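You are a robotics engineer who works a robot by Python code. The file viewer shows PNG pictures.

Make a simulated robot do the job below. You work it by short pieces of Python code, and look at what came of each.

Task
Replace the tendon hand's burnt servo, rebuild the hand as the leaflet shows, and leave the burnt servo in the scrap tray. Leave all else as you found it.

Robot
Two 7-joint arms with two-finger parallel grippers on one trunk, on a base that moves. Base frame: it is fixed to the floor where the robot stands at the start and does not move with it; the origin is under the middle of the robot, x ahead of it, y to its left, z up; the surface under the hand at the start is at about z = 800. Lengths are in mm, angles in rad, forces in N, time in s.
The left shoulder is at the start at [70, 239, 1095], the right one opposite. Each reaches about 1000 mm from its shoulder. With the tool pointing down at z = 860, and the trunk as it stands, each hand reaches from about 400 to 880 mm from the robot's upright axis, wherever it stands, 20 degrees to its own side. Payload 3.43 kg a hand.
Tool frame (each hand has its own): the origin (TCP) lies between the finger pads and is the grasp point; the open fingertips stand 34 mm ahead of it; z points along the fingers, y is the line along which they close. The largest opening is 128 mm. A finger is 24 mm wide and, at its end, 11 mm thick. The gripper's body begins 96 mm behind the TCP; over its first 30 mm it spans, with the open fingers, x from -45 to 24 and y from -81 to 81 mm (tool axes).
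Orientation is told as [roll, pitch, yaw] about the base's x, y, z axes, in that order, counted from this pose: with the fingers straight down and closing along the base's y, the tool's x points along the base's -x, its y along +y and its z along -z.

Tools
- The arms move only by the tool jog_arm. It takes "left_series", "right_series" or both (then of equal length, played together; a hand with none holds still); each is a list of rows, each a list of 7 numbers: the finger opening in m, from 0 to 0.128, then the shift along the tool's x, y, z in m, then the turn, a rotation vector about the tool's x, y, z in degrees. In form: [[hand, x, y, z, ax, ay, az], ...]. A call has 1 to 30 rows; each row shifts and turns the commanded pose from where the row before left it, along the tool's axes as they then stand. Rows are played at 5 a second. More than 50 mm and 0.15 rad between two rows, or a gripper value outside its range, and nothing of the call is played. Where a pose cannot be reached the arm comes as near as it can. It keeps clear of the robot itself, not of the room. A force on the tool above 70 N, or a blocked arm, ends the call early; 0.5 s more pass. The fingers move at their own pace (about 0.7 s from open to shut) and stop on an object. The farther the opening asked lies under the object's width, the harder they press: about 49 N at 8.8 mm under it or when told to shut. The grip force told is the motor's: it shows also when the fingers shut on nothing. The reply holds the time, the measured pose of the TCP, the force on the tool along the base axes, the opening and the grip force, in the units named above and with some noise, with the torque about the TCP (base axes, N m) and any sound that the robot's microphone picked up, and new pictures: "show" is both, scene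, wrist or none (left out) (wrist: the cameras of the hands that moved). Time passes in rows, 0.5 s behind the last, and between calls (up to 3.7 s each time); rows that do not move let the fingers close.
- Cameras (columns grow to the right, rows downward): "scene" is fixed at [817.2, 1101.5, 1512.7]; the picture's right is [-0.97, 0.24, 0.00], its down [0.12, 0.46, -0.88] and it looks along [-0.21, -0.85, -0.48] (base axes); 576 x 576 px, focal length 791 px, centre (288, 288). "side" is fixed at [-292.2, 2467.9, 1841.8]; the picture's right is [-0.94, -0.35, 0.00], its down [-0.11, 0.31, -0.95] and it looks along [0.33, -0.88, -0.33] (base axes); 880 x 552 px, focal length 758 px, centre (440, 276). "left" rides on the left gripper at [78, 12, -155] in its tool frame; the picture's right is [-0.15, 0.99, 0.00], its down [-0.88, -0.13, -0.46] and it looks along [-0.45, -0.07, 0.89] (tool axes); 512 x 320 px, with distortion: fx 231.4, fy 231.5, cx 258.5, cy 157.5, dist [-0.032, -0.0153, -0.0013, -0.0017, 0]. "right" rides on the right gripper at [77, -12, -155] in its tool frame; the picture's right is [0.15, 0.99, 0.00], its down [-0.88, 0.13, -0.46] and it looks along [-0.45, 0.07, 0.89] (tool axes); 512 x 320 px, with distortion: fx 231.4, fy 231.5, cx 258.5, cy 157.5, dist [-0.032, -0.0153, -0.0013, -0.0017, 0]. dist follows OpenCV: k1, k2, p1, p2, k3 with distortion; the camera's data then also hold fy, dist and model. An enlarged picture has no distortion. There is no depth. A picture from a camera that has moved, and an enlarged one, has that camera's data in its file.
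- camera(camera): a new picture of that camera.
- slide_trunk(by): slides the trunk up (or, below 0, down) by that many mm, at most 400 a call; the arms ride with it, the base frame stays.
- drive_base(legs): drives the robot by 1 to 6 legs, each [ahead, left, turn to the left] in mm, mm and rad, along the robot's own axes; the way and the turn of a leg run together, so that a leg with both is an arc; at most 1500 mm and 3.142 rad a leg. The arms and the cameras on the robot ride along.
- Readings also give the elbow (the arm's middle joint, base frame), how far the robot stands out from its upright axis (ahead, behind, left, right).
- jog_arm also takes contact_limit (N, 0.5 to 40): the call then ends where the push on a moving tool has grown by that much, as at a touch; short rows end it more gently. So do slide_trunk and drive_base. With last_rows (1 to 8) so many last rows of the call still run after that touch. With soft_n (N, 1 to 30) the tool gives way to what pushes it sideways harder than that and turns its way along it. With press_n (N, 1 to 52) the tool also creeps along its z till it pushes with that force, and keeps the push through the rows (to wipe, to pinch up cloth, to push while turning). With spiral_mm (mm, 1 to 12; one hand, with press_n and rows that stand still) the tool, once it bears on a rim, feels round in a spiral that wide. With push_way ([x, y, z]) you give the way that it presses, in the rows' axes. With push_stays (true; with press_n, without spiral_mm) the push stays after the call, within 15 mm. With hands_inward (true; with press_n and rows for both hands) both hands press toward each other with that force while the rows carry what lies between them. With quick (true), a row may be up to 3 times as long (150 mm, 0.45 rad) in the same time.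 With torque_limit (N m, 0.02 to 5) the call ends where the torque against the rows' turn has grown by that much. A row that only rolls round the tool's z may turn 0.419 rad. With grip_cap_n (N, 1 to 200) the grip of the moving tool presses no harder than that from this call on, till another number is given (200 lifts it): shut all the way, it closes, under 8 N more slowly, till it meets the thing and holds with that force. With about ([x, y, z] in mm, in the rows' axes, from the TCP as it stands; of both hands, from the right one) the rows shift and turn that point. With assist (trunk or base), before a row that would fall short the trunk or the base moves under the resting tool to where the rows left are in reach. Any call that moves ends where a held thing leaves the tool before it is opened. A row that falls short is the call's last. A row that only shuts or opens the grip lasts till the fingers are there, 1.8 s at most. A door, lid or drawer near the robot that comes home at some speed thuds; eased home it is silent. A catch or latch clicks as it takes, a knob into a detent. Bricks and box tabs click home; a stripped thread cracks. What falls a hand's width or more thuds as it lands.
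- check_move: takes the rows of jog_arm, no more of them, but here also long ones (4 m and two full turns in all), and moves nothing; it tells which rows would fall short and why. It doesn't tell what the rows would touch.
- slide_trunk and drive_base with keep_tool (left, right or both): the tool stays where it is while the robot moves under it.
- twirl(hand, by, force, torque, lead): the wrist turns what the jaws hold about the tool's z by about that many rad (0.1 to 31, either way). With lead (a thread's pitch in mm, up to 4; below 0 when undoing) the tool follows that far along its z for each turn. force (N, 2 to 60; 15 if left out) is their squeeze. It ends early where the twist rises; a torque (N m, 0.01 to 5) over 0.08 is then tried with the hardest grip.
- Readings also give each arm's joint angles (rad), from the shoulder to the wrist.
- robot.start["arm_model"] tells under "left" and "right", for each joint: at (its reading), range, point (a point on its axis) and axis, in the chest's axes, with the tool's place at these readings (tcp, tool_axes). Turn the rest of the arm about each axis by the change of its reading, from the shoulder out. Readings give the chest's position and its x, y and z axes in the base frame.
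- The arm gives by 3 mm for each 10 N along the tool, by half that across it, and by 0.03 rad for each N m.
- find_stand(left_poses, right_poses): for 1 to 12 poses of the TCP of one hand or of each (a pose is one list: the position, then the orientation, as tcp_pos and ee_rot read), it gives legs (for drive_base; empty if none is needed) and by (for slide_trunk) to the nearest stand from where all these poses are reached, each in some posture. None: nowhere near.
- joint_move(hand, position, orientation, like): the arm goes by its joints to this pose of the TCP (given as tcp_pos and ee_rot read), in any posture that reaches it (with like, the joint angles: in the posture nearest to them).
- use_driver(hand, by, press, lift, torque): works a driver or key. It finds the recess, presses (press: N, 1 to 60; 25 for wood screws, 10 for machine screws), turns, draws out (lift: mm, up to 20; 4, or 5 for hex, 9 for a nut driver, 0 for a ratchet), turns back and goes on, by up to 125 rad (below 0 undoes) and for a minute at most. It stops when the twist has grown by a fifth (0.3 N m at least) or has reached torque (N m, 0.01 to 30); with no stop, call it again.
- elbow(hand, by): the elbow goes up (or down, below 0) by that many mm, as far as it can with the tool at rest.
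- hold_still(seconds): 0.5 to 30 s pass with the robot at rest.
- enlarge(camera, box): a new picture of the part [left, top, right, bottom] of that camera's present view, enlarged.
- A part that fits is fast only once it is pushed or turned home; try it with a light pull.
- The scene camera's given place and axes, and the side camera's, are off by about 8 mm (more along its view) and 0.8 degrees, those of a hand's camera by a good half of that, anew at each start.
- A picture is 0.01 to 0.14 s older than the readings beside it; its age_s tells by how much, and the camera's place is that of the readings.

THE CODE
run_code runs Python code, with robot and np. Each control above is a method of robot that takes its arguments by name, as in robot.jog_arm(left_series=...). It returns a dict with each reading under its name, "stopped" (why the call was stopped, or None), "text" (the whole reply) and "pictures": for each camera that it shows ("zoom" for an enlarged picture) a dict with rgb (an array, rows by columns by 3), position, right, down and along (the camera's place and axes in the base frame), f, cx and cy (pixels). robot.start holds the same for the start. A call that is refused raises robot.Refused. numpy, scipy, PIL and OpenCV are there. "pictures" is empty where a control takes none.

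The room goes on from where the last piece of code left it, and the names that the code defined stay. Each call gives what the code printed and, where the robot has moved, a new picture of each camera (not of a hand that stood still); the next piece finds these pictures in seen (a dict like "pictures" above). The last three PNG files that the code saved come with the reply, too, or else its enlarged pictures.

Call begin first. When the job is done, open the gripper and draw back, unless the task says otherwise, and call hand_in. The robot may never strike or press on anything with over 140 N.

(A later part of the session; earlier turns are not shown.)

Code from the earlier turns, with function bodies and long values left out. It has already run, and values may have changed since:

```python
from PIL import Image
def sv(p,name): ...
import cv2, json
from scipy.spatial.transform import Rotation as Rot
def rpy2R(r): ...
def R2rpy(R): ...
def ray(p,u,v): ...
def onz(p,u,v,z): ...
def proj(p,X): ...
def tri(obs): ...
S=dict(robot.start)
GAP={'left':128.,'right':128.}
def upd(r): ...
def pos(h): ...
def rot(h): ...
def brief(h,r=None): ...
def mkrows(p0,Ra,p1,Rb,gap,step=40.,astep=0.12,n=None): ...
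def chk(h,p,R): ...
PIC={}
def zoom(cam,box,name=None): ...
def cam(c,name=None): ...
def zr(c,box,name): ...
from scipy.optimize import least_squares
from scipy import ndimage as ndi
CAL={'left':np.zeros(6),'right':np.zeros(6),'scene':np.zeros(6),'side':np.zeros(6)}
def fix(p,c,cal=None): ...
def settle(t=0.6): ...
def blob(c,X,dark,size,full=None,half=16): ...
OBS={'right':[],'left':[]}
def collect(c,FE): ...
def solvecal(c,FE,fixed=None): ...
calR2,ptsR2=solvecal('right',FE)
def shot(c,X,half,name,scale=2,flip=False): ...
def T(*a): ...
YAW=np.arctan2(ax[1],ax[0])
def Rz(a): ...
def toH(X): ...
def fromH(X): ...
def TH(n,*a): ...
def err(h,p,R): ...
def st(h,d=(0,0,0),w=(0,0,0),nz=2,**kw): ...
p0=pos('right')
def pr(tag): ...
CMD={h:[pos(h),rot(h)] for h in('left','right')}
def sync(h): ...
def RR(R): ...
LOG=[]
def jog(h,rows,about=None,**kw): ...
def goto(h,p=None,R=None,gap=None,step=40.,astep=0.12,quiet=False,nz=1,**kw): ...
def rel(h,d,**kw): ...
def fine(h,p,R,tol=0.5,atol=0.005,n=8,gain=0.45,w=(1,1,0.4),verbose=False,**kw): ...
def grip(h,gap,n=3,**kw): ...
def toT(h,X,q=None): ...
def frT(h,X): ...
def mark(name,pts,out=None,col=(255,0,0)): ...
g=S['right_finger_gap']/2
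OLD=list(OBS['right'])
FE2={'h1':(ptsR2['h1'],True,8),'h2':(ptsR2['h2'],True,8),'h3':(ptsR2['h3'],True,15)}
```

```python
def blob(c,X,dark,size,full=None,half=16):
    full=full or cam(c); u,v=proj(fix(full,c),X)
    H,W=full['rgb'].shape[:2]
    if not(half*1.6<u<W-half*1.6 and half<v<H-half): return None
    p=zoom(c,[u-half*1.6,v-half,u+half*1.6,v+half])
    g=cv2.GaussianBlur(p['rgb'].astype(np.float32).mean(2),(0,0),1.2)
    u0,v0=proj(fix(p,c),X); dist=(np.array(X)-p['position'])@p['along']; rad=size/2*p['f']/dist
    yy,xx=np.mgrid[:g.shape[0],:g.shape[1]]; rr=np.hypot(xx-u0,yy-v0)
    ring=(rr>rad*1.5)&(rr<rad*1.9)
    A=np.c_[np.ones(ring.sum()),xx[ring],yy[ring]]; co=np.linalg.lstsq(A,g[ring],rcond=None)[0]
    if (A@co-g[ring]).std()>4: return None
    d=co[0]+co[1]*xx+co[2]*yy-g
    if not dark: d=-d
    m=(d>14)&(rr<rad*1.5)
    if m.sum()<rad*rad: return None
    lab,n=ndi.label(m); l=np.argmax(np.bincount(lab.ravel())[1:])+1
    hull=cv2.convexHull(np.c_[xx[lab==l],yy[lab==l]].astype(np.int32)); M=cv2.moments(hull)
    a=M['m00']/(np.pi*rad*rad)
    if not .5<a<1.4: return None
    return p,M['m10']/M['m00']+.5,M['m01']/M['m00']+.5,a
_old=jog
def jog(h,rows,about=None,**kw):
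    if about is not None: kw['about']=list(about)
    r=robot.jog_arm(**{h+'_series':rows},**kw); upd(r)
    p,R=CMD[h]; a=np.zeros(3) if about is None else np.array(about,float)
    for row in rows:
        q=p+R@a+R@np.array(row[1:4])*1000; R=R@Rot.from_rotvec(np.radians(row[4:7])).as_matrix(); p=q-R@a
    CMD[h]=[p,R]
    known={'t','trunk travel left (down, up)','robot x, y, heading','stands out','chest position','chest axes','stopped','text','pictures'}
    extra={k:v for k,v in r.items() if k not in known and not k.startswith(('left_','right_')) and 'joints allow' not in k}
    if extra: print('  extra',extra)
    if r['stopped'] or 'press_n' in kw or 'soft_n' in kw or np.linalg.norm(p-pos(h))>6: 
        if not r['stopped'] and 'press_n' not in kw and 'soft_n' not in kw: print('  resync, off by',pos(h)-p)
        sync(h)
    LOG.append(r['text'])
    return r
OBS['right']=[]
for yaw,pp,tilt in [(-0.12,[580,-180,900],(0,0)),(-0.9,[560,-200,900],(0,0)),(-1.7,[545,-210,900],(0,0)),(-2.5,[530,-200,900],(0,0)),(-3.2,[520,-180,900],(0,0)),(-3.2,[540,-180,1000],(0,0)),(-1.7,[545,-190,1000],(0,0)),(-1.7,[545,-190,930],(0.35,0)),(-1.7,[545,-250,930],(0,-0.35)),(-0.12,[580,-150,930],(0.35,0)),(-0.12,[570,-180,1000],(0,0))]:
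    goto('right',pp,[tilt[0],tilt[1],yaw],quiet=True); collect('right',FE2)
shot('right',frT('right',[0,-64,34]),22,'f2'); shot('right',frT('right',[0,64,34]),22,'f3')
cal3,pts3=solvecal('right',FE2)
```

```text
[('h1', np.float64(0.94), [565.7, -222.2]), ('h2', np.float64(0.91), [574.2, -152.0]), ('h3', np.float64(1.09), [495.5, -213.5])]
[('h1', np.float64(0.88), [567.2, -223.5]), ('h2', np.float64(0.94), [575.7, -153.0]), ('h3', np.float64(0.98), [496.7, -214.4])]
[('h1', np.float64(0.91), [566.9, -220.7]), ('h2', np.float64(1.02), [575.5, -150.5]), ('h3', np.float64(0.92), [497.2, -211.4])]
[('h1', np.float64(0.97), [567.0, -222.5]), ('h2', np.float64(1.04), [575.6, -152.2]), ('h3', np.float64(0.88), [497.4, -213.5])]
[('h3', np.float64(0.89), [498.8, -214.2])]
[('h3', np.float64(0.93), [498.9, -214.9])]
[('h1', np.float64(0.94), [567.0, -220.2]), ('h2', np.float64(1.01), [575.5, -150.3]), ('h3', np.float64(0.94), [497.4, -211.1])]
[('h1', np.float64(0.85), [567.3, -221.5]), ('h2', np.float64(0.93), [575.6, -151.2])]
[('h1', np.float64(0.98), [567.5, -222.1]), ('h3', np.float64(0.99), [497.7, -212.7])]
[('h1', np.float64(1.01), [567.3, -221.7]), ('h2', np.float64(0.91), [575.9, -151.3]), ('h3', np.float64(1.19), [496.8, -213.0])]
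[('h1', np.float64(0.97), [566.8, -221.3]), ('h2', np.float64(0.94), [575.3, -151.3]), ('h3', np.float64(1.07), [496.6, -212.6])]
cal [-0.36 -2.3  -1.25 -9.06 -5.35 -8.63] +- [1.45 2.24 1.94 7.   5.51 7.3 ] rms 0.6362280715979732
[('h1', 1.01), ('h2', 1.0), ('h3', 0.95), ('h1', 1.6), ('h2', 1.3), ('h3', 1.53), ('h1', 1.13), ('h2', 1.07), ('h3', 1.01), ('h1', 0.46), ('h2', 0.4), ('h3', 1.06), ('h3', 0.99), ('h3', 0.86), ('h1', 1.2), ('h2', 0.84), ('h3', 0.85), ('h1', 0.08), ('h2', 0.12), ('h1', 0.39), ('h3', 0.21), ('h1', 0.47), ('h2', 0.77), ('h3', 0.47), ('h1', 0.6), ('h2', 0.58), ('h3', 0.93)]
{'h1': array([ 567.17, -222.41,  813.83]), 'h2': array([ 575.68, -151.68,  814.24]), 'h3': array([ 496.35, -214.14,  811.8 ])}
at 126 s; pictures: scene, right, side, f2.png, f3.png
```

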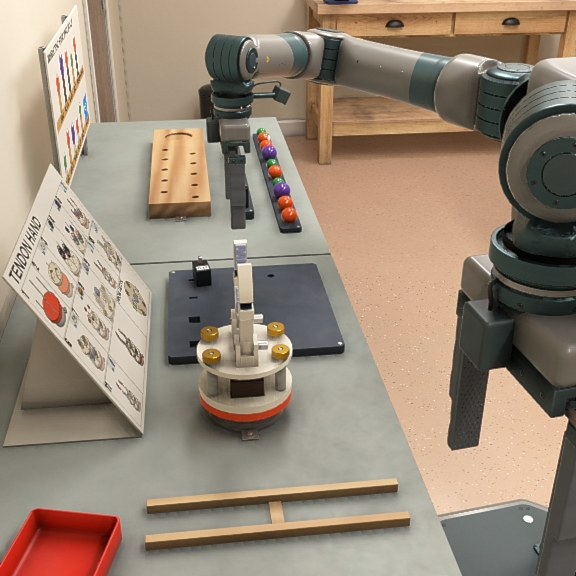

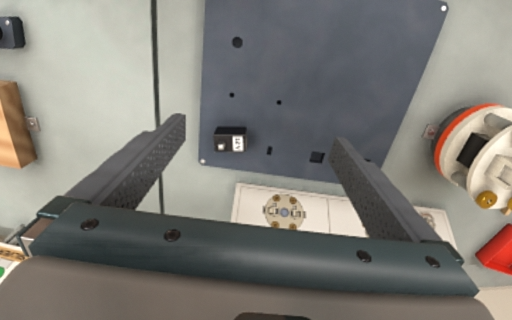

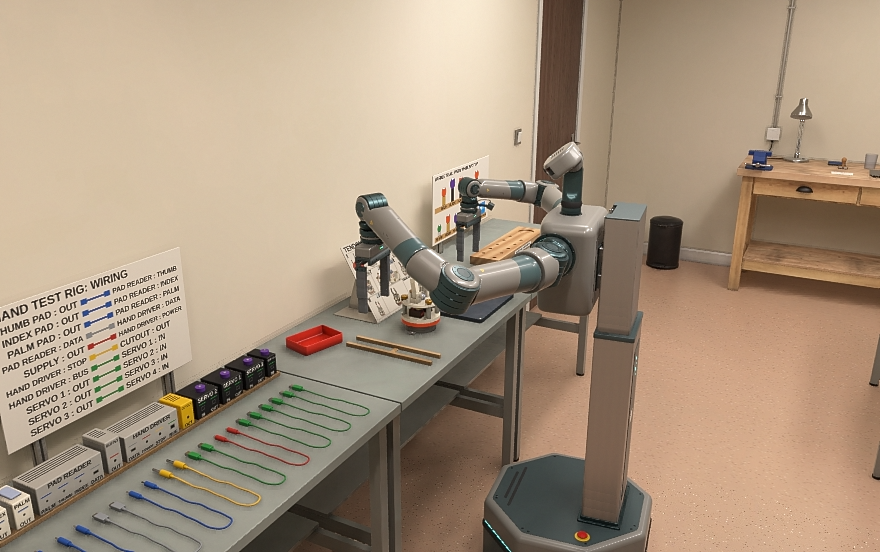

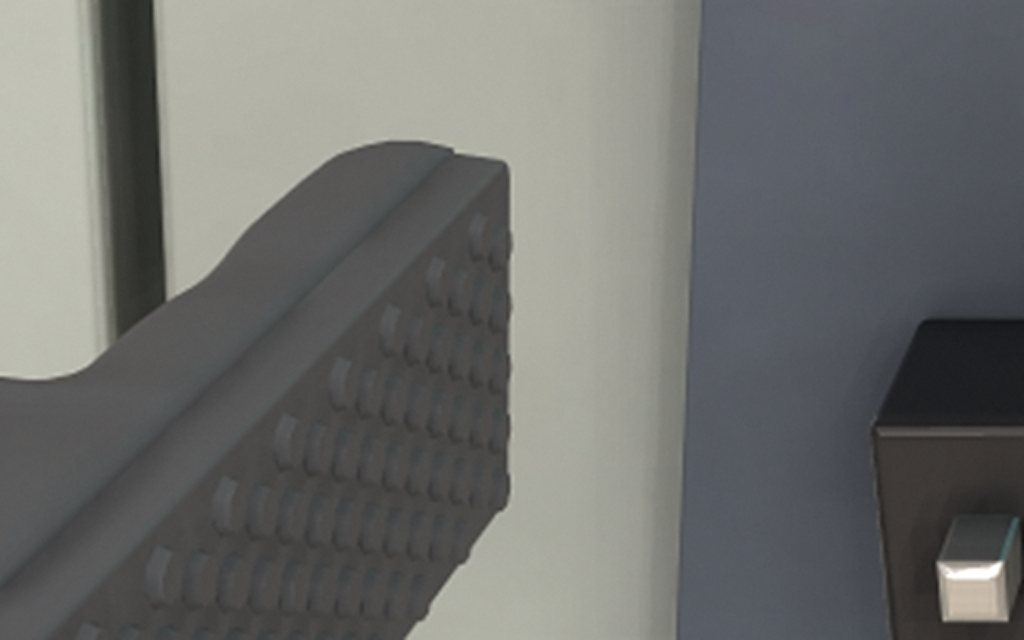

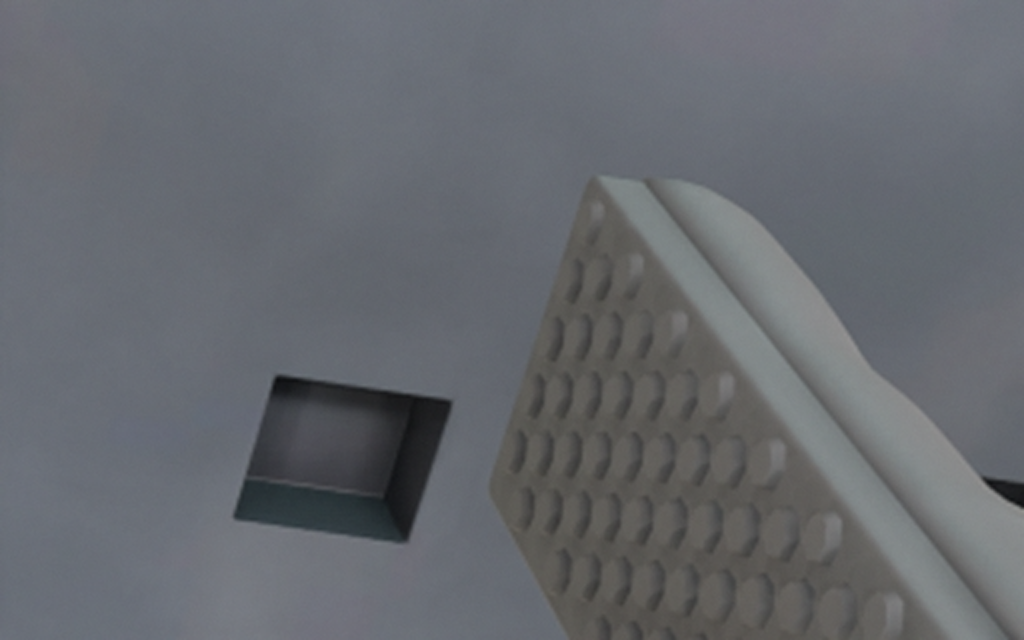

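```python
EX=[]
for n in['v1','v2','v3','k1','k2','f1','f2']:
    q=PIC[n];p,R=q['tcp']['right']; Rc=np.array([q['right'],q['down'],q['along']]).T
    EX.append((R.T@(q['position']-p),Rot.from_matrix(R.T@Rc).as_rotvec())); print(n,EX[-1][0],EX[-1][1].round(4).tolist())
ex_p=np.mean([e[0] for e in EX],0); ex_R=Rot.from_rotvec(np.array([e[1] for e in EX])).mean().as_matrix()
# nominal mount (without my correction)
nR=ex_R@Rot.from_rotvec(calR2[3:]).as_matrix().T; nP=ex_p-nR@calR2[:3]; print(nP,nR.T)
FC=[('f2',508,161,1,-1,127.9),('f2',506,508,-1,-1,127.9),('f3',596,176,1,1,127.9),('f3',488,488,-1,1,127.9),('f1',429,149,1,-1,19.9),('f1',619,178,1,1,19.9)]
obs=[o for o in OLD if o[0]!='s1']+OBS['right']
keys=['h1','h2','h3','s2']
views={}
for o in obs: views.setdefault(tuple(o[1]['position']),len(views))
nv=len(views)
def res(x,usef=1):
    cal=np.r_[x[:3],x[3:6]/1000]; out=[]; pts=x[9:21].reshape(4,3); nu=x[21:].reshape(nv,6)
    for k,p,u,v in obs:
        j=views[tuple(p['position'])]
        q=fix(p,'right',cal+np.r_[nu[j,:3],nu[j,3:]/1000]);o,d=ray(q,u,v);w=pts[keys.index(k)]-o;e=w-d*(w@d); out+=[e@q['right']/0.12,e@q['down']/0.12]
    Rc=nR@Rot.from_rotvec(cal[3:]).as_matrix();Pc=nP+nR@cal[:3]
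    for n,u,v,sx,sy,g in FC:
        q=PIC[n];d=Rc@np.array([(u-q['cx'])/q['f'],(v-q['cy'])/q['f'],1]);d/=np.linalg.norm(d)
        w=np.array([sx*x[6],sy*(g/2+x[7]),x[8]])-Pc;e=w-d*(w@d); out+=[usef*e@Rc[:,0]/0.2,usef*e@Rc[:,1]/0.2]
    out+=[(x[6]-12)/0.5,(x[7]-0.7)/0.7,(x[8]-34)/1.]+list(nu[:,:3].ravel()/0.7)+list(nu[:,3:].ravel()/2.)+list((pts[:3,2]-pts[:3,2].mean())/0.1)+list(x[:3]/3)+list(x[3:6]/5)
    return np.array(out)
x0=np.r_[calR2[:3],calR2[3:]*1000,12,.7,34,np.concatenate([ptsR2[k] for k in keys]),np.zeros(nv*6)]
for usef in(0,1):
    s=least_squares(res,x0,args=(usef,),loss='soft_l1',max_nfev=15); cov=np.linalg.inv(s.jac.T@s.jac)
    print(usef,s.x[:9],np.sqrt(np.diag(cov))[:9],s.x[9:21],s.cost); print(s.fun[2*len(obs):2*len(obs)+12]*0.2)
```

```text
v1 [  78.52  -14.05 -155.34] [-0.3893, -0.3402, 1.3897]
v2 [  78.4   -14.27 -154.76] [-0.3904, -0.3403, 1.3873]
v3 [  78.21  -12.93 -155.77] [-0.3887, -0.3407, 1.3866]
k1 [  78.14  -14.44 -155.01] [-0.3879, -0.3413, 1.389]
k2 [  79.73  -12.98 -155.08] [-0.3895, -0.3426, 1.3901]
f1 [  80.09  -13.81 -156.47] [-0.3895, -0.3395, 1.3878]
f2 [  77.32  -12.32 -154.68] [-0.3894, -0.3414, 1.3901]
[  77.97  -11.85 -156.14] [[ 0.15  0.99  0.  ]
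 [-0.88  0.13 -0.46]
 [-0.45  0.07  0.89]]
0 [-1.78 -0.78  1.1  -2.88 -1.44 -6.46 12.    0.7  34.  ] [0.58 0.82 0.94 2.12 2.15 2.96 0.5  0.7  1.  ] [ 566.76 -222.    815.03  575.36 -152.2   815.09  496.89 -213.43  815.    678.92 -273.1   815.79] 33.398131857233906
[0. 0. 0. 0. 0. 0. 0. 0. 0. 0. 0. 0.]
1 [-1.13 -0.68  1.04 -2.82 -1.81 -6.62 12.    1.24 34.19] [0.5  0.6  0.81 2.   2.   1.93 0.22 0.29 0.84] [ 566.88 -221.76  815.16  575.48 -151.98  815.22  497.01 -213.21  815.14  679.12 -272.89  815.8 ] 51.85351042995935
[ 0.64 -0.05  0.57 -0.36  0.08  0.21  0.19  0.79  0.33 -0.02  1.13  0.01]
at 126 s; pictures: none, as the robot has not moved
```

```python
CAL['right']=np.r_[s.x[:3],s.x[3:6]/1000]
goto('right',[580,-150,900],[0,0,YAW],quiet=True)
rng=np.random.default_rng(0)
for i in range(10):
    r=jog('right',[[0.128,*(rng.normal(size=3)*0.0015).tolist(),0,0,0]]+[[0.128,0,0,0,0,0,0]]*3,show='wrist')
    p=r['pictures']['right']; 
    b=blob('right',pts3['h2'],True,8); q=b[0]
    X=onz(fix(q,'right'),b[1],b[2],815.2)
    q2=dict(q); Rt=rot('right'); q2['position']=pos('right')+Rt@nP; q2['right'],q2['down'],q2['along']=(Rt@nR).T
    X2=onz(fix(q2,'right'),b[1],b[2],815.2)
    print(toT('right',p['position']),toT('right',q['position']),'by cam',X[:2],'by tcp',X2[:2],'cmd-meas',CMD['right'][0]-pos('right'))
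```

```text
[  77.64  -11.65 -155.63] [  77.64  -11.65 -155.63] by cam [ 576.2  -152.38] by tcp [ 575.8  -152.46] cmd-meas [ 0.69 -1.17 -0.86]
[  78.39  -12.14 -155.43] [  78.39  -12.14 -155.43] by cam [ 574.39 -153.02] by tcp [ 575.28 -152.58] cmd-meas [ 1.44 -1.05 -0.7 ]
[  77.24  -12.4  -157.63] [  77.24  -12.4  -157.63] by cam [ 576.3  -152.36] by tcp [ 574.88 -151.95] cmd-meas [ 0.96 -1.02  0.35]
[  78.91  -11.2  -155.23] [  78.91  -11.2  -155.23] by cam [ 575.89 -151.87] by tcp [ 576.54 -152.57] cmd-meas [ 0.44 -0.37 -2.21]
[  77.12  -11.79 -156.62] [  77.12  -11.79 -156.62] by cam [ 576.39 -152.53] by tcp [ 575.07 -152.47] cmd-meas [ 1.37 -0.5  -0.34]
[  77.17  -11.29 -157.02] [  77.17  -11.29 -157.02] by cam [ 577.39 -152.32] by tcp [ 575.88 -152.88] cmd-meas [ 0.36  0.27 -0.97]
[  77.11  -11.08 -154.92] [  77.11  -11.08 -154.92] by cam [ 575.95 -152.4 ] by tcp [ 575.29 -152.96] cmd-meas [ 0.43  0.39 -1.57]
[  77.12  -11.79 -155.62] [  77.12  -11.79 -155.62] by cam [ 575.84 -152.56] by tcp [ 575.37 -152.32] cmd-meas [ 0.58 -0.26 -0.9 ]
[  78.2   -12.93 -154.73] [  78.2   -12.93 -154.73] by cam [ 575.8  -151.61] by tcp [ 576.23 -151.02] cmd-meas [-0.15 -1.37 -2.09]
[  76.3   -10.98 -156.82] [  76.3   -10.98 -156.82] by cam [ 577.06 -152.17] by tcp [ 574.78 -152.74] cmd-meas [0.94 0.69 0.08]
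at 136 s; pictures: scene, right, side, 304_zoom.png, 307_zoom.png, 310_zoom.png
```

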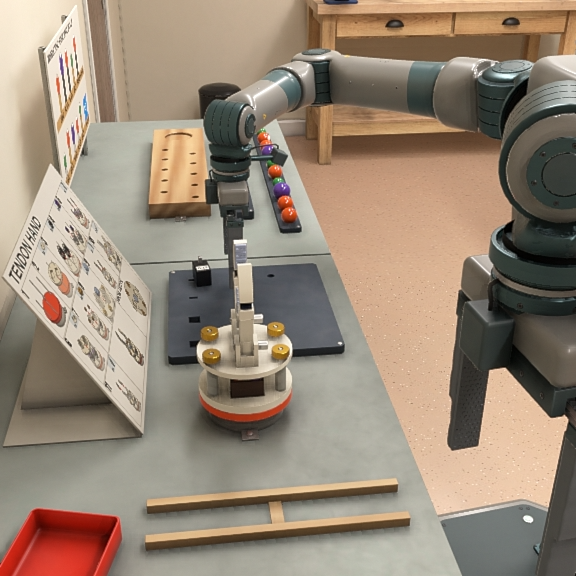

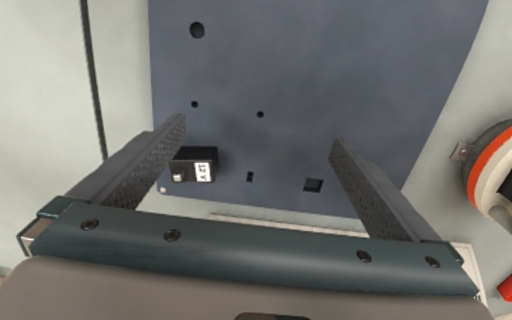

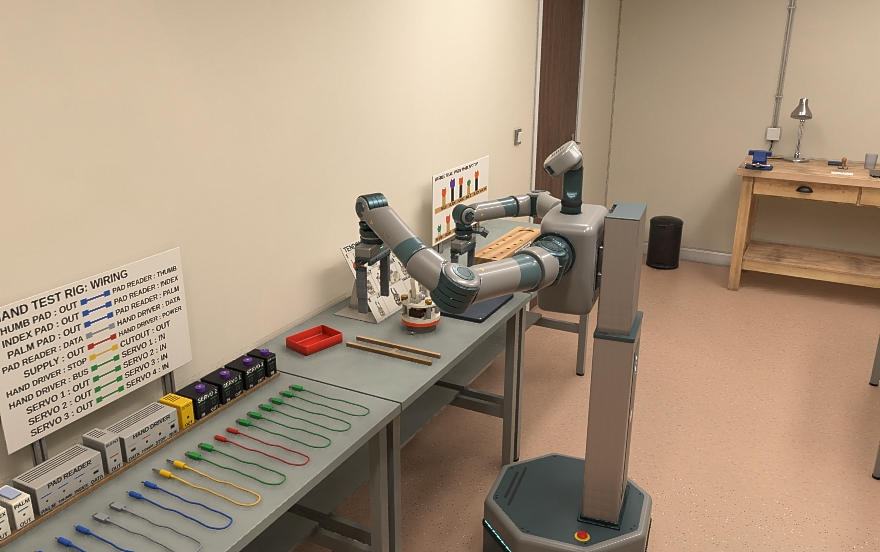

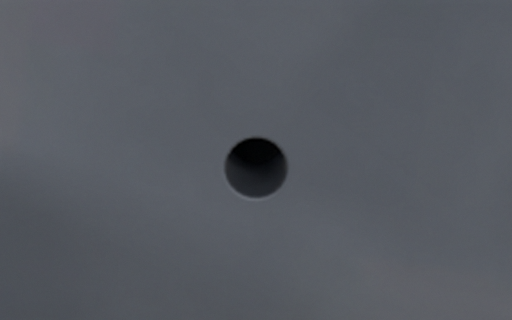

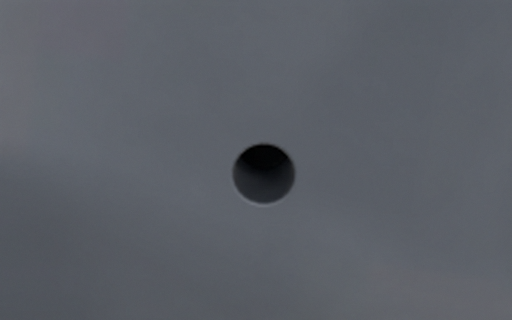

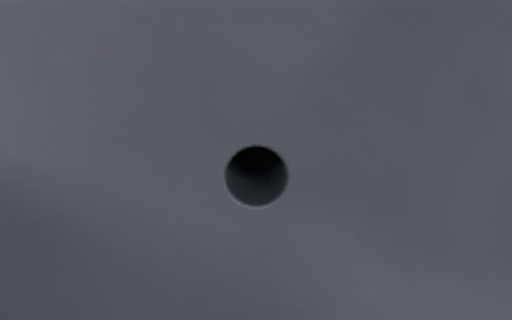

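```python
nP=np.array([77.5,-11.9,-155.4])
def bypose(q,p,R):
    q2=dict(q); q2['position']=p+R@nP; q2['right'],q2['down'],q2['along']=(R@nR).T; return fix(q2,'right')
for i in range(12):
    sc=0.0015 if i<7 else 0.012
    d=rng.normal(size=3)*sc*1000 if i<7 else np.array([580,-150,900])+rng.normal(size=3)*10-CMD['right'][0]
    rel('right',d,quiet=True,nz=3)
    b=blob('right',pts3['h2'],True,8); q=b[0]
    print('by cam',onz(fix(q,'right'),b[1],b[2],815.2)[:2],'by tcp',onz(bypose(q,pos('right'),rot('right')),b[1],b[2],815.2)[:2],'by cmd',onz(bypose(q,*CMD['right']),b[1],b[2],815.2)[:2],'cmd-meas',CMD['right'][0]-pos('right'),np.round(err('right',*CMD['right'])[1],4).tolist())
```

```text
by cam [ 575.68 -152.7 ] by tcp [ 574.78 -152.31] by cmd [ 575.09 -152.54] cmd-meas [ 0.53 -0.02  0.75] [-0.0024, 0.0053, 0.0019]
by cam [ 575.58 -152.85] by tcp [ 576.14 -151.07] by cmd [ 575.13 -152.9 ] cmd-meas [-0.36 -1.6  -0.62] [-0.0024, 0.0053, 0.0019]
by cam [ 576.42 -152.52] by tcp [ 575.98 -153.05] by cmd [ 575.27 -152.96] cmd-meas [-0.14  0.31 -0.35] [-0.0024, 0.0053, 0.0019]
by cam [ 575.34 -152.9 ] by tcp [ 575.05 -152.54] by cmd [ 575.08 -152.75] cmd-meas [ 0.6   0.12 -0.27] [-0.0034, 0.0054, 0.0019]
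by cam [ 575.41 -151.13] by tcp [ 575.5  -152.21] by cmd [ 574.97 -152.65] cmd-meas [-0.18 -0.21  0.42] [-0.0024, 0.0053, 0.0019]
by cam [ 576.07 -151.33] by tcp [ 575.74 -152.99] by cmd [ 575.1  -152.27] cmd-meas [ 0.15  0.98 -1.04] [-0.0024, 0.0053, 0.0019]
by cam [ 576.06 -152.6 ] by tcp [ 576.05 -151.87] by cmd [ 575.46 -152.47] cmd-meas [ 0.05 -0.35 -0.6 ] [-0.0024, 0.0053, 0.0019]
by cam [ 575.76 -152.81] by tcp [ 575.57 -153.8 ] by cmd [ 574.43 -152.36] cmd-meas [-0.28  1.66 -1.04] [-0.0024, 0.0053, 0.0019]
by cam [ 574.51 -152.29] by tcp [ 574.59 -152.51] by cmd [ 575.42 -152.35] cmd-meas [ 1.42  0.35 -0.3 ] [-0.0024, 0.0053, 0.0019]
by cam [ 575.93 -151.6 ] by tcp [ 574.49 -152.65] by cmd [ 575.95 -151.43] cmd-meas [1.46 1.46 0.98] [-0.0036, 0.0034, 0.0019]
by cam [ 575.7  -152.46] by tcp [ 574.6  -154.19] by cmd [ 575.93 -152.42] cmd-meas [1.84 2.   0.19] [-0.0024, 0.0053, 0.0019]
by cam [ 575.37 -151.43] by tcp [ 575.23 -152.62] by cmd [ 576.28 -154.01] cmd-meas [ 1.94 -1.21 -1.39] [-0.0024, 0.0053, 0.0019]
at 147 s; pictures: scene, right, side, 341_zoom.png, 344_zoom.png, 347_zoom.png
```

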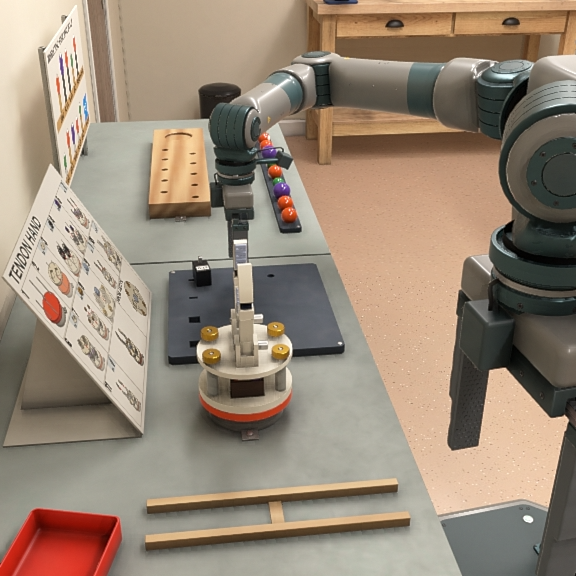

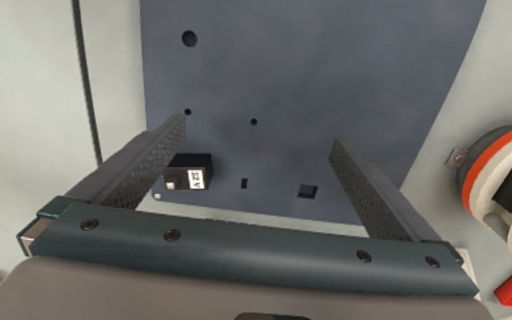

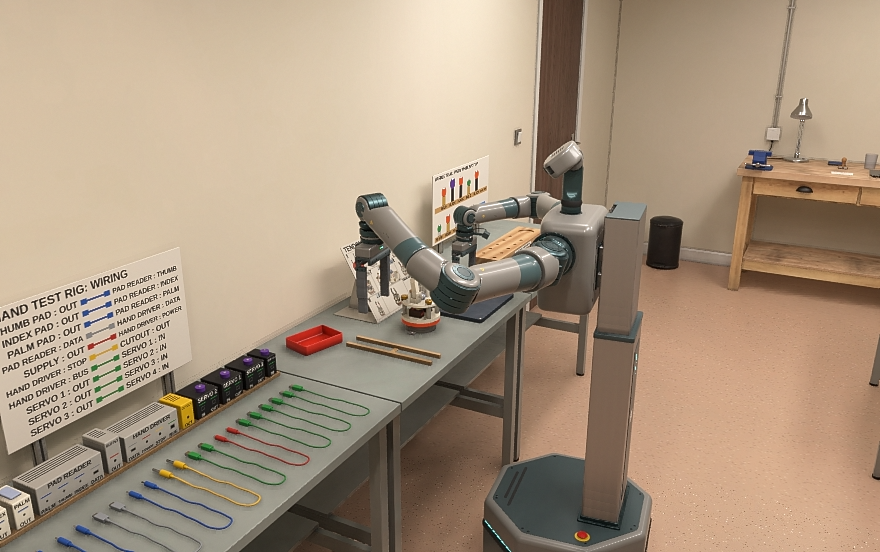

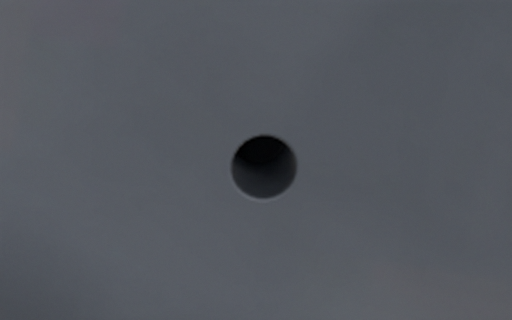

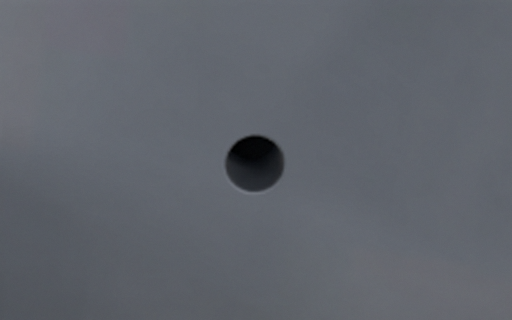

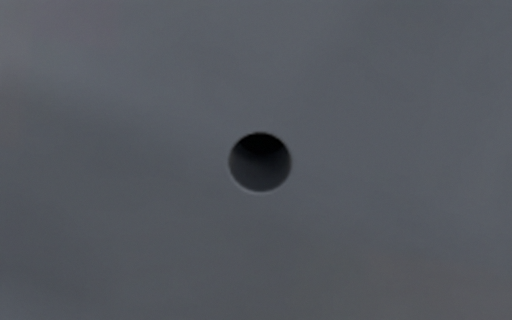

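```python
s=least_squares(res,s.x,args=(2.5,),loss='soft_l1',max_nfev=15); print(s.x[:21]); print(s.fun[2*len(obs):2*len(obs)+12]*0.2/2.5)
CAL['right']=np.r_[s.x[:3],s.x[3:6]/1000]; MP=dict(zip(keys,s.x[9:21].reshape(4,3))); ZM=815.2
_shot0=shot
def shot(c,X,half,name,scale=2,tool=False):
    if tool: X=CMD[c][0]+rot(c)@np.array(X,float)
    q=_shot0(c,X,half,name,scale)
    if c=='right':
        p,R=CMD[c][0].copy(),rot(c); b=bypose(q,p,R)
        for k in('position','right','down','along'): q[k]=b[k]
        q['tcp']={c:(p,R)}
    return q
def Hz(name,u,v,z): return toH(onz(PIC[name],u,v,z))
for k in MP: print(k,toH(MP[k]))
print('link sockets',[Hz('k1',u,v,ZM) for u,v in[(329,232),(450,250),(431,352),(314,334),(759,301),(874,319),(728,399)]])
print('slot',[Hz('k2',u,v,ZM) for u,v in[(707,309),(747,314),(732,394),(694,389)]])
goto('right',[640,-215,915],[0,0,-1.6],nz=3)
shot('right',[640,-228,835],45,'s1')
```

```text
[   0.63   -1.16    1.2    -6.11   -7.43   -4.38   11.95    0.83   33.3   566.95 -221.28  817.62  575.77 -152.13  817.6   497.71 -212.49  817.6
  677.88 -272.43  818.87]
[-0.03  0.11  0.03 -0.15 -0.12 -0.01  0.02  0.7   0.05  0.01  0.26 -0.13]
h1 [ -12.18 -393.93  817.62]
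h2 [ -11.44 -324.22  817.6 ]
h3 [ -81.97 -393.22  817.6 ]
s2 [ 103.93 -431.88  818.87]
link sockets [array([  58.71, -258.27,  815.2 ]), array([  58.56, -235.93,  815.2 ]), array([  78.84, -235.95,  815.2 ]), array([  78.76, -258.37,  815.2 ]), array([  59.12, -177.44,  815.2 ]), array([  59.14, -155.24,  815.2 ]), array([  79.32, -177.76,  815.2 ])]
slot [array([  59.47, -328.89,  815.2 ]), array([  59.27, -321.5 ,  815.2 ]), array([  74.77, -321.59,  815.2 ]), array([  74.9 , -328.81,  815.2 ])]
right p [ 638.2 -214.6  916.9] rpy [0.002, 0.003, -1.599] F [0.3, 0.2, 0.4] T [-0.01, -0.01, -0.01] gap 127.9 gf 0.1 stop None
at 151 s; pictures: scene, right, side, s1.png
```

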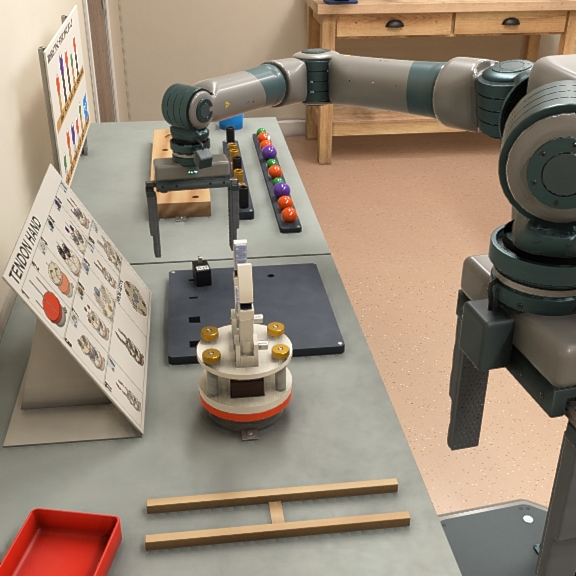

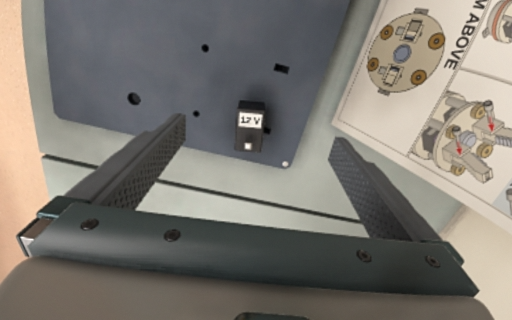

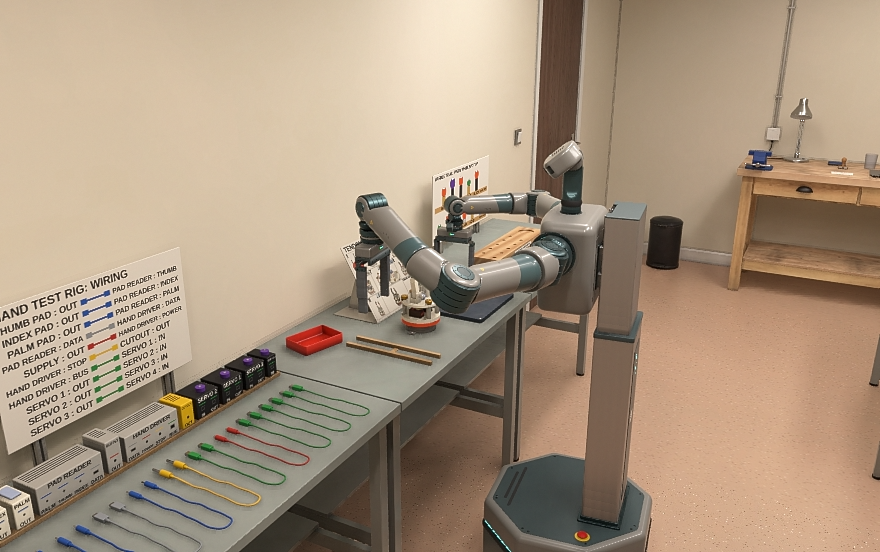

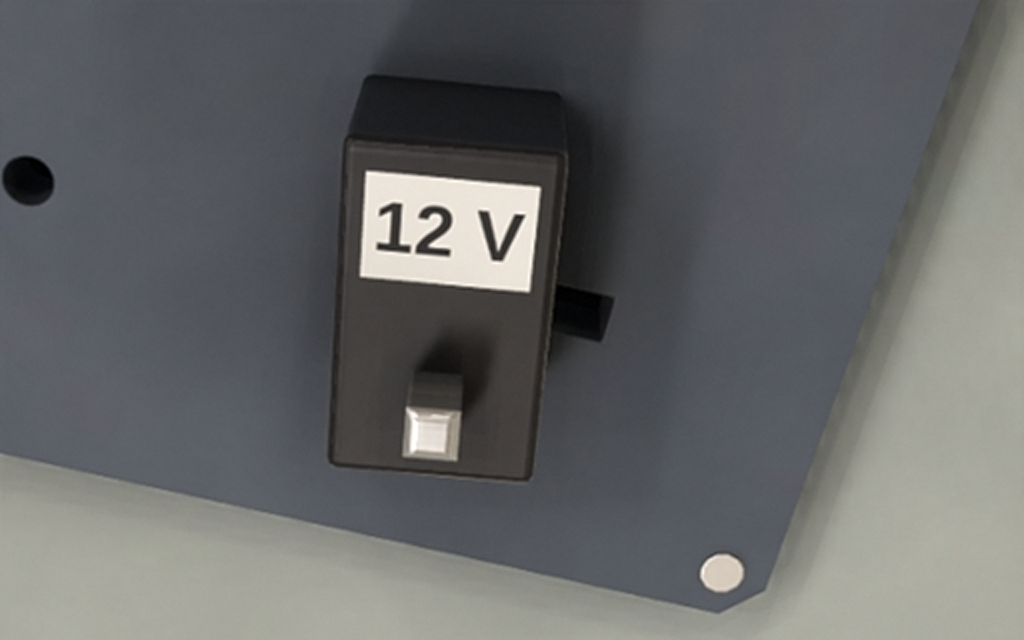

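```python
CAL['right']=np.array([-0.75,-0.68,1.04,-2.82e-3,-1.81e-3,-6.62e-3])
q=PIC['s1']; b=bypose(q,*q['tcp']['right']); q.update({k:b[k] for k in('position','right','down','along')})
cs=[T('k2',180,148,'s1',331,464),T('k2',485,148,'s1',346,140),T('k2',495,326,'s1',567,154),T('k2',206,326,'s1',531,479),T('k2',243,262,'s1',431,438),T('k2',364,166,'s1',359,276),T('k2',467,313,'s1',541,186)]
for c in cs: print(c)
goto('right',fromH([-60,-260,880]),[0,0,YAW-np.pi/2],gap=10)
goto('right',fromH([-60,-260,856]),nz=2)
r=rel('right',[0,0,-14],step=1.,contact_limit=3); print(r['text'])
rel('right',[0,0,40])
```

```text
(array([ 616.65, -249.42,  838.84]), [0.03, 0.03])
(array([ 614.84, -201.68,  840.98]), [0.41, 0.41])
(array([ 643.65, -200.96,  838.16]), [0.14, 0.14])
(array([ 645.28, -248.95,  837.85]), [0.29, 0.29])
(array([ 630.26, -236.45,  854.55]), [0.09, 0.09])
(array([ 618.21, -220.58,  839.8 ]), [0.03, 0.03])
(array([ 640.79, -205.02,  840.73]), [0.02, 0.02])
right p [534.8 -83.5 881.6] rpy [0.008, -0.001, -1.693] F [-0.5, -0.4, 0.0] T [0.01, -0.03, 0.02] gap 10.2 gf 0.0 stop None
right p [535.6 -82.6 856.9] rpy [0.007, -0.002, -1.689] F [-0.1, 1.2, -0.5] T [0.0, 0.02, 0.01] gap 10.2 gf 0.0 stop None
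  extra {'stopped in row 10 (right hand)': "the force on the tool changed by as much as was asked; the commanded pose now lies on the row's line, as far along as the tool got"}
STOP stopped in row 10 (right hand): the force on the tool changed by as much as was asked; the commanded pose now lies on the row's line, as far along as the tool got
right p [534.2 -83.  849.7] rpy [0.007, -0.002, -1.689] F [0.2, -0.1, 0.6] T [0.05, -0.01, 0.01] gap 10.2 gf 0.0 stop stopped in row 10 (right hand): the force on the tool changed by as much as was asked; the commanded pose now lies on the row's line, as far along as the tool got
t: 155.6
left_tcp_pos: [541.6, 719.6, 1132.2]
left_ee_rot: [0.003, 0.001, 0.002]
left_contact_force: [0.0, 0.2, -1.1]
left_wrist_torque: [-0.02, 0.01, -0.01]
left_finger_gap: 128.0
left_finger_force: 0.1
left_joint angles: [1.861, 1.319, -1.389, 1.81, 1.761, -2.0, 0.539]
left_elbow: [262.8, 849.0, 1223.9]
right_tcp_pos: [534.2, -83.0, 849.7]
right_ee_rot: [0.007, -0.002, -1.689]
right_contact_force: [0.2, -0.1, 0.6]
right_wrist_torque: [0.05, -0.01, 0.01]
right_finger_gap: 10.2
right_finger_force: 0.0
right_joint angles: [1.285, 1.009, -1.492, 2.204, -1.801, 1.525, -0.258]
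right_elbow: [375.7, -381.6, 1109.4]
right joints allow a turn about the tool's z of: [3.316, -2.793]
trunk travel left (down, up): [-660.0, 280.0]
robot x, y, heading: [58.8, 206.1, -0.001]
stands out: [541.0, 299.0, 720.0, 655.0]
chest position: [63.6, 202.0, 1178.6]
chest axes: [[1.0, -0.0008, -0.0032], [0.0008, 1.0, -0.0006], [0.0032, 0.0006, 1.0]]
stopped in row 10 (right hand): the force on the tool changed by as much as was asked; the commanded pose now lies on the row's line, as far along as the tool got
right p [537.  -80.5 889. ] rpy [0.007, 0.0, -1.689] F [-0.9, 0.9, 0.8] T [0.03, -0.01, 0.0] gap 10.2 gf 0.0 stop None
at 156 s; pictures: scene, right, side
```

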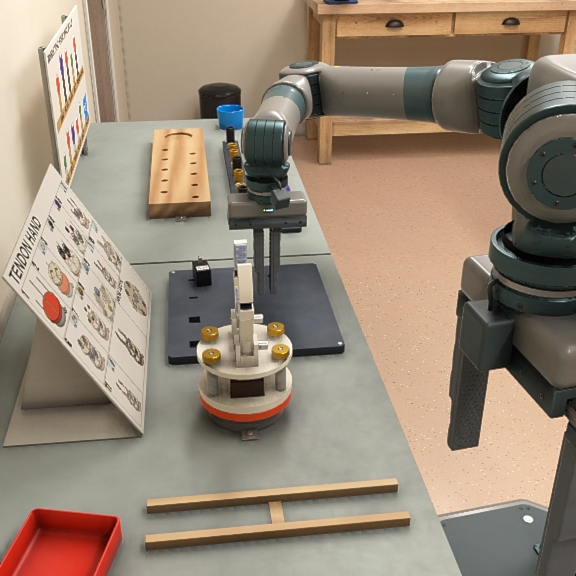

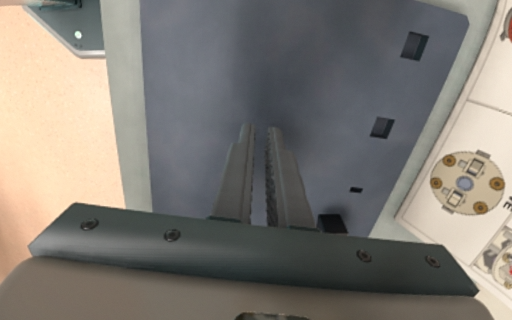

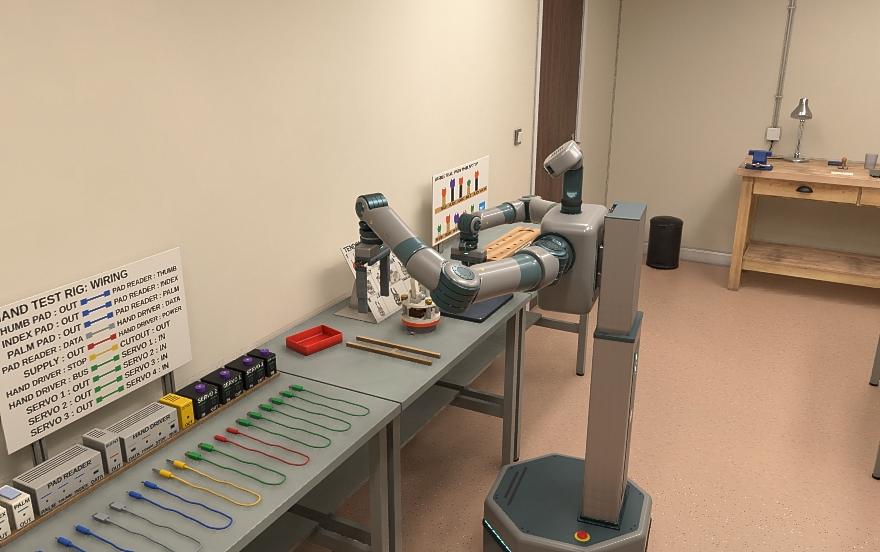

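```python
import re
ZM=815.4
def jog(h,rows,about=None,**kw):
    if about is not None: kw['about']=list(about)
    r=robot.jog_arm(**{h+'_series':rows},**kw); upd(r)
    p,R=CMD[h]; a=np.zeros(3) if about is None else np.array(about,float); path=[(p,R)]
    for row in rows:
        q=p+R@a+R@np.array(row[1:4])*1000; R=R@Rot.from_rotvec(np.radians(row[4:7])).as_matrix(); p=q-R@a; path.append((p,R))
    CMD[h]=[p,R]
    known={'t','trunk travel left (down, up)','robot x, y, heading','stands out','chest position','chest axes','stopped','text','pictures'}
    extra={k:v for k,v in r.items() if k not in known and not k.startswith(('left_','right_','stopped in')) and 'joints allow' not in k}
    if extra: print('  extra',extra)
    d=path[-1][0]-path[0][0]
    if r['stopped'] and "row's line" in r['stopped'] and np.linalg.norm(d)>0.1 and 'last_rows' not in kw and np.linalg.norm(Rot.from_matrix(path[-1][1]@path[0][1].T).as_rotvec())<0.01:
        d/=np.linalg.norm(d); CMD[h]=[path[0][0]+d*((pos(h)-path[0][0])@d),R]
    elif r['stopped'] or 'press_n' in kw or 'soft_n' in kw: 
        sync(h)
        if np.linalg.norm(Rot.from_matrix(rot(h)@R.T).as_rotvec())<0.02: CMD[h][1]=R
    elif np.linalg.norm(p-pos(h))>12: print('  resync, off by',pos(h)-p); sync(h)
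    LOG.append(r['text'])
    return r
def brief(h,r=None):
    print(h[0],'H',toH(pos(h)).round(1),'cmd',toH(CMD[h][0]).round(1),'rpy',np.round(S[h+'_ee_rot'],3).tolist(),'F',S.get(h+'_mean force') if False else S[h+'_contact_force'],'T',S[h+'_wrist_torque'],'gap',S[h+'_finger_gap'],'gf',S[h+'_finger_force'],'STOPPED' if S.get('stopped') else '')
def level(h,n=2,tol=0.0035):
    R=CMD[h][1]
    for i in range(n):
        a=err(h,CMD[h][0],R)[1]
        if np.linalg.norm(a)<tol: break
        goto(h,None,Rot.from_rotvec(a).as_matrix()@R,quiet=True,nz=2); CMD[h][1]=R
    return err(h,CMD[h][0],R)[1]
def anchor(h,n=0):
    # my copy of the command := the mean of readings (free air only)
    CMD[h][0]=0.5*(CMD[h][0]+pos(h))
def force(h,t=0.6):
    r=settle(t); return np.array(r[h+'_mean force'])
h='right'
goto(h,[630.1,-225.2,900],[0,0,-1.534],gap=48,nz=2); print(level(h))
goto(h,[630.1,-225.2,856],step=10,contact_limit=6,nz=2)
shot(h,[0,0,30],45,'a',tool=True)
```

```text
r H [  53.2 -388.8  901.3] cmd [  51.  -390.5  900. ] rpy [0.001, 0.007, -1.537] F [-0.6, -0.8, -0.1] T [-0.01, 0.04, 0.01] gap 48.5 gf 0.0 
[-0.   -0.   -0.01]
r H [  52.4 -391.   856.2] cmd [  51.  -390.5  856. ] rpy [-0.003, 0.003, -1.527] F [-0.2, -0.6, 0.1] T [0.0, 0.02, -0.01] gap 48.5 gf 0.0
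at 162 s; pictures: scene, right, side, a.png
```

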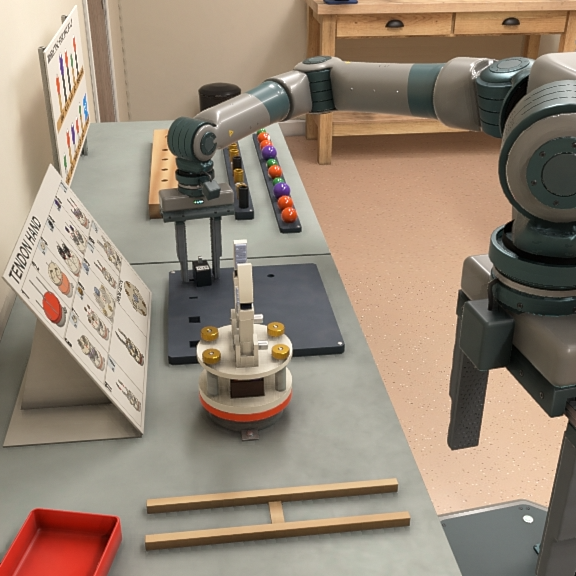

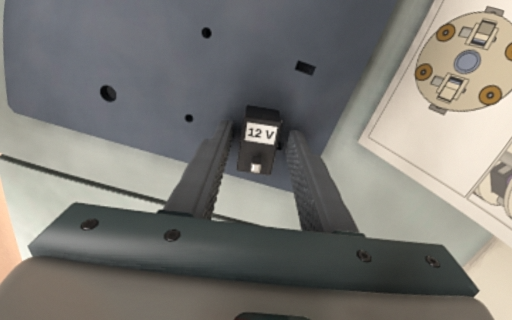

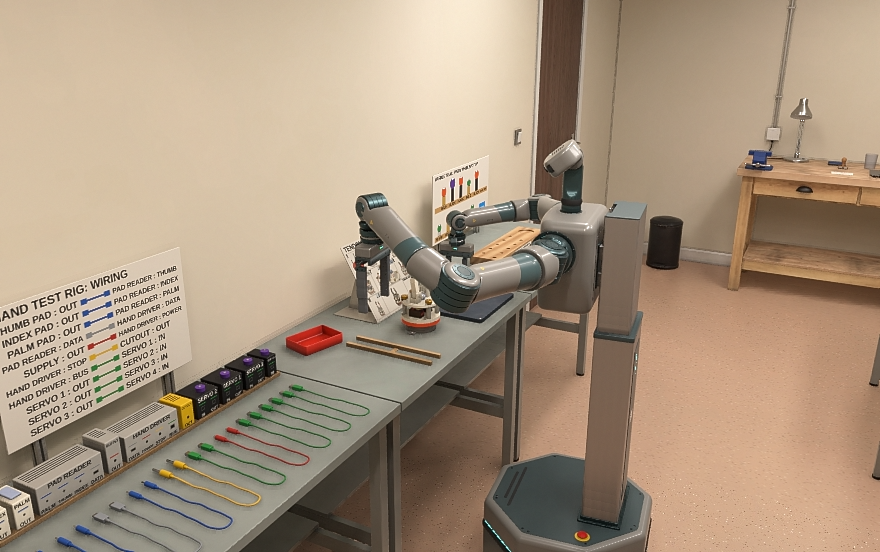

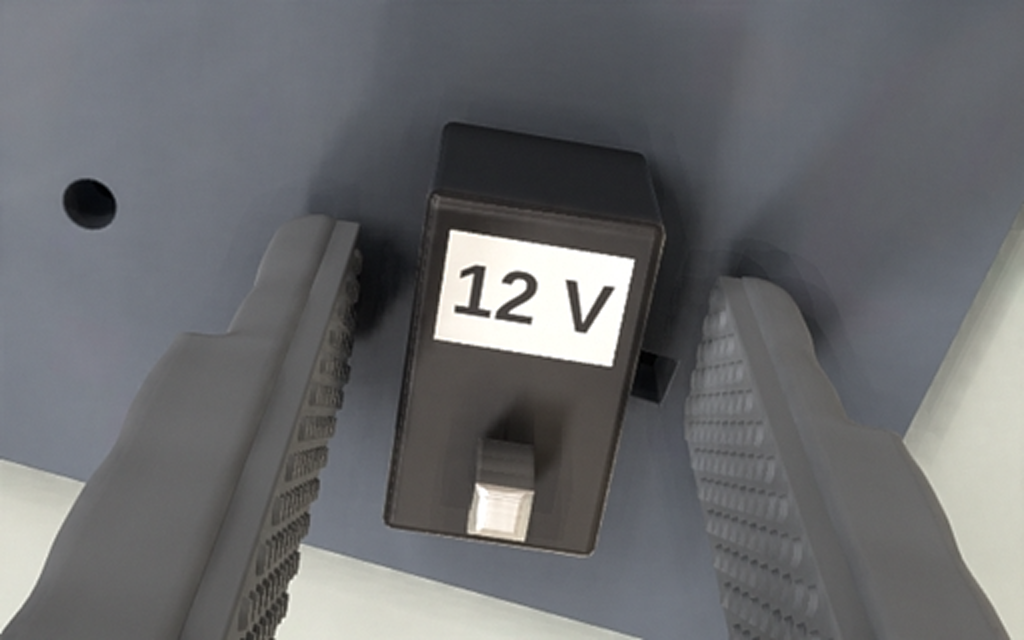

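```python
def close(h,cap=20,to=0):
    GAP[h]=to
    r=jog(h,[[to/1000,0,0,0,0,0,0]]*5,grip_cap_n=cap); brief(h); return r
def Y(a=0): return [0,0,YAW+a]
close(h,20)
rel(h,[0,0,8],step=4); print(force(h))
rel(h,[0,0,50])
goto(h,fromH([-5,-250,910]),Y(-np.pi),nz=2); print(level(h))
goto(h,fromH([-5,-250,862]),step=15)
rel(h,[0,0,-12],step=1,contact_limit=3)
shot(h,[0,0,30],45,'a',tool=True)
```

```text
r H [  52.2 -390.7  856.6] cmd [  51.  -390.5  856. ] rpy [-0.003, 0.002, -1.527] F [0.2, -0.3, 1.4] T [-0.02, -0.05, -0.03] gap 27.7 gf 16.9 
r H [  51.4 -391.   863. ] cmd [  51.  -390.5  864. ] rpy [-0.005, 0.002, -1.527] F [-0.3, 0.8, -0.5] T [-0.04, 0.01, 0.0] gap 27.7 gf 16.7 
[-0.09  0.28 -0.23]
r H [  51.8 -390.5  913.4] cmd [  51.  -390.5  914. ] rpy [-0.005, 0.002, -1.527] F [0.6, 0.1, -0.4] T [-0.02, -0.03, 0.02] gap 27.7 gf 17.1 
r H [  -5.6 -249.9  909.6] cmd [  -5. -250.  910.] rpy [0.001, -0.003, 3.033] F [0.6, -0.6, -0.5] T [-0.01, 0.01, 0.02] gap 27.7 gf 16.6 
[-0.   -0.01 -0.  ]
r H [  -6.3 -250.3  861.6] cmd [  -5. -250.  862.] rpy [-0.005, -0.008, 3.025] F [-0.5, -0.5, -0.3] T [-0.01, 0.03, 0.01] gap 27.7 gf 17.0 
STOP stopped in row 9 (right hand): the force on the tool changed by as much as was asked; the commanded pose now lies on the row's line, as far along as the tool got
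r H [  -6.4 -248.4  857.5] cmd [  -5.  -250.   857.5] rpy [-0.005, -0.008, 3.025] F [-0.7, 1.0, 0.7] T [-0.02, 0.02, 0.02] gap 27.7 gf 16.8 STOPPED
at 175 s; pictures: scene, right, side, a.png
```

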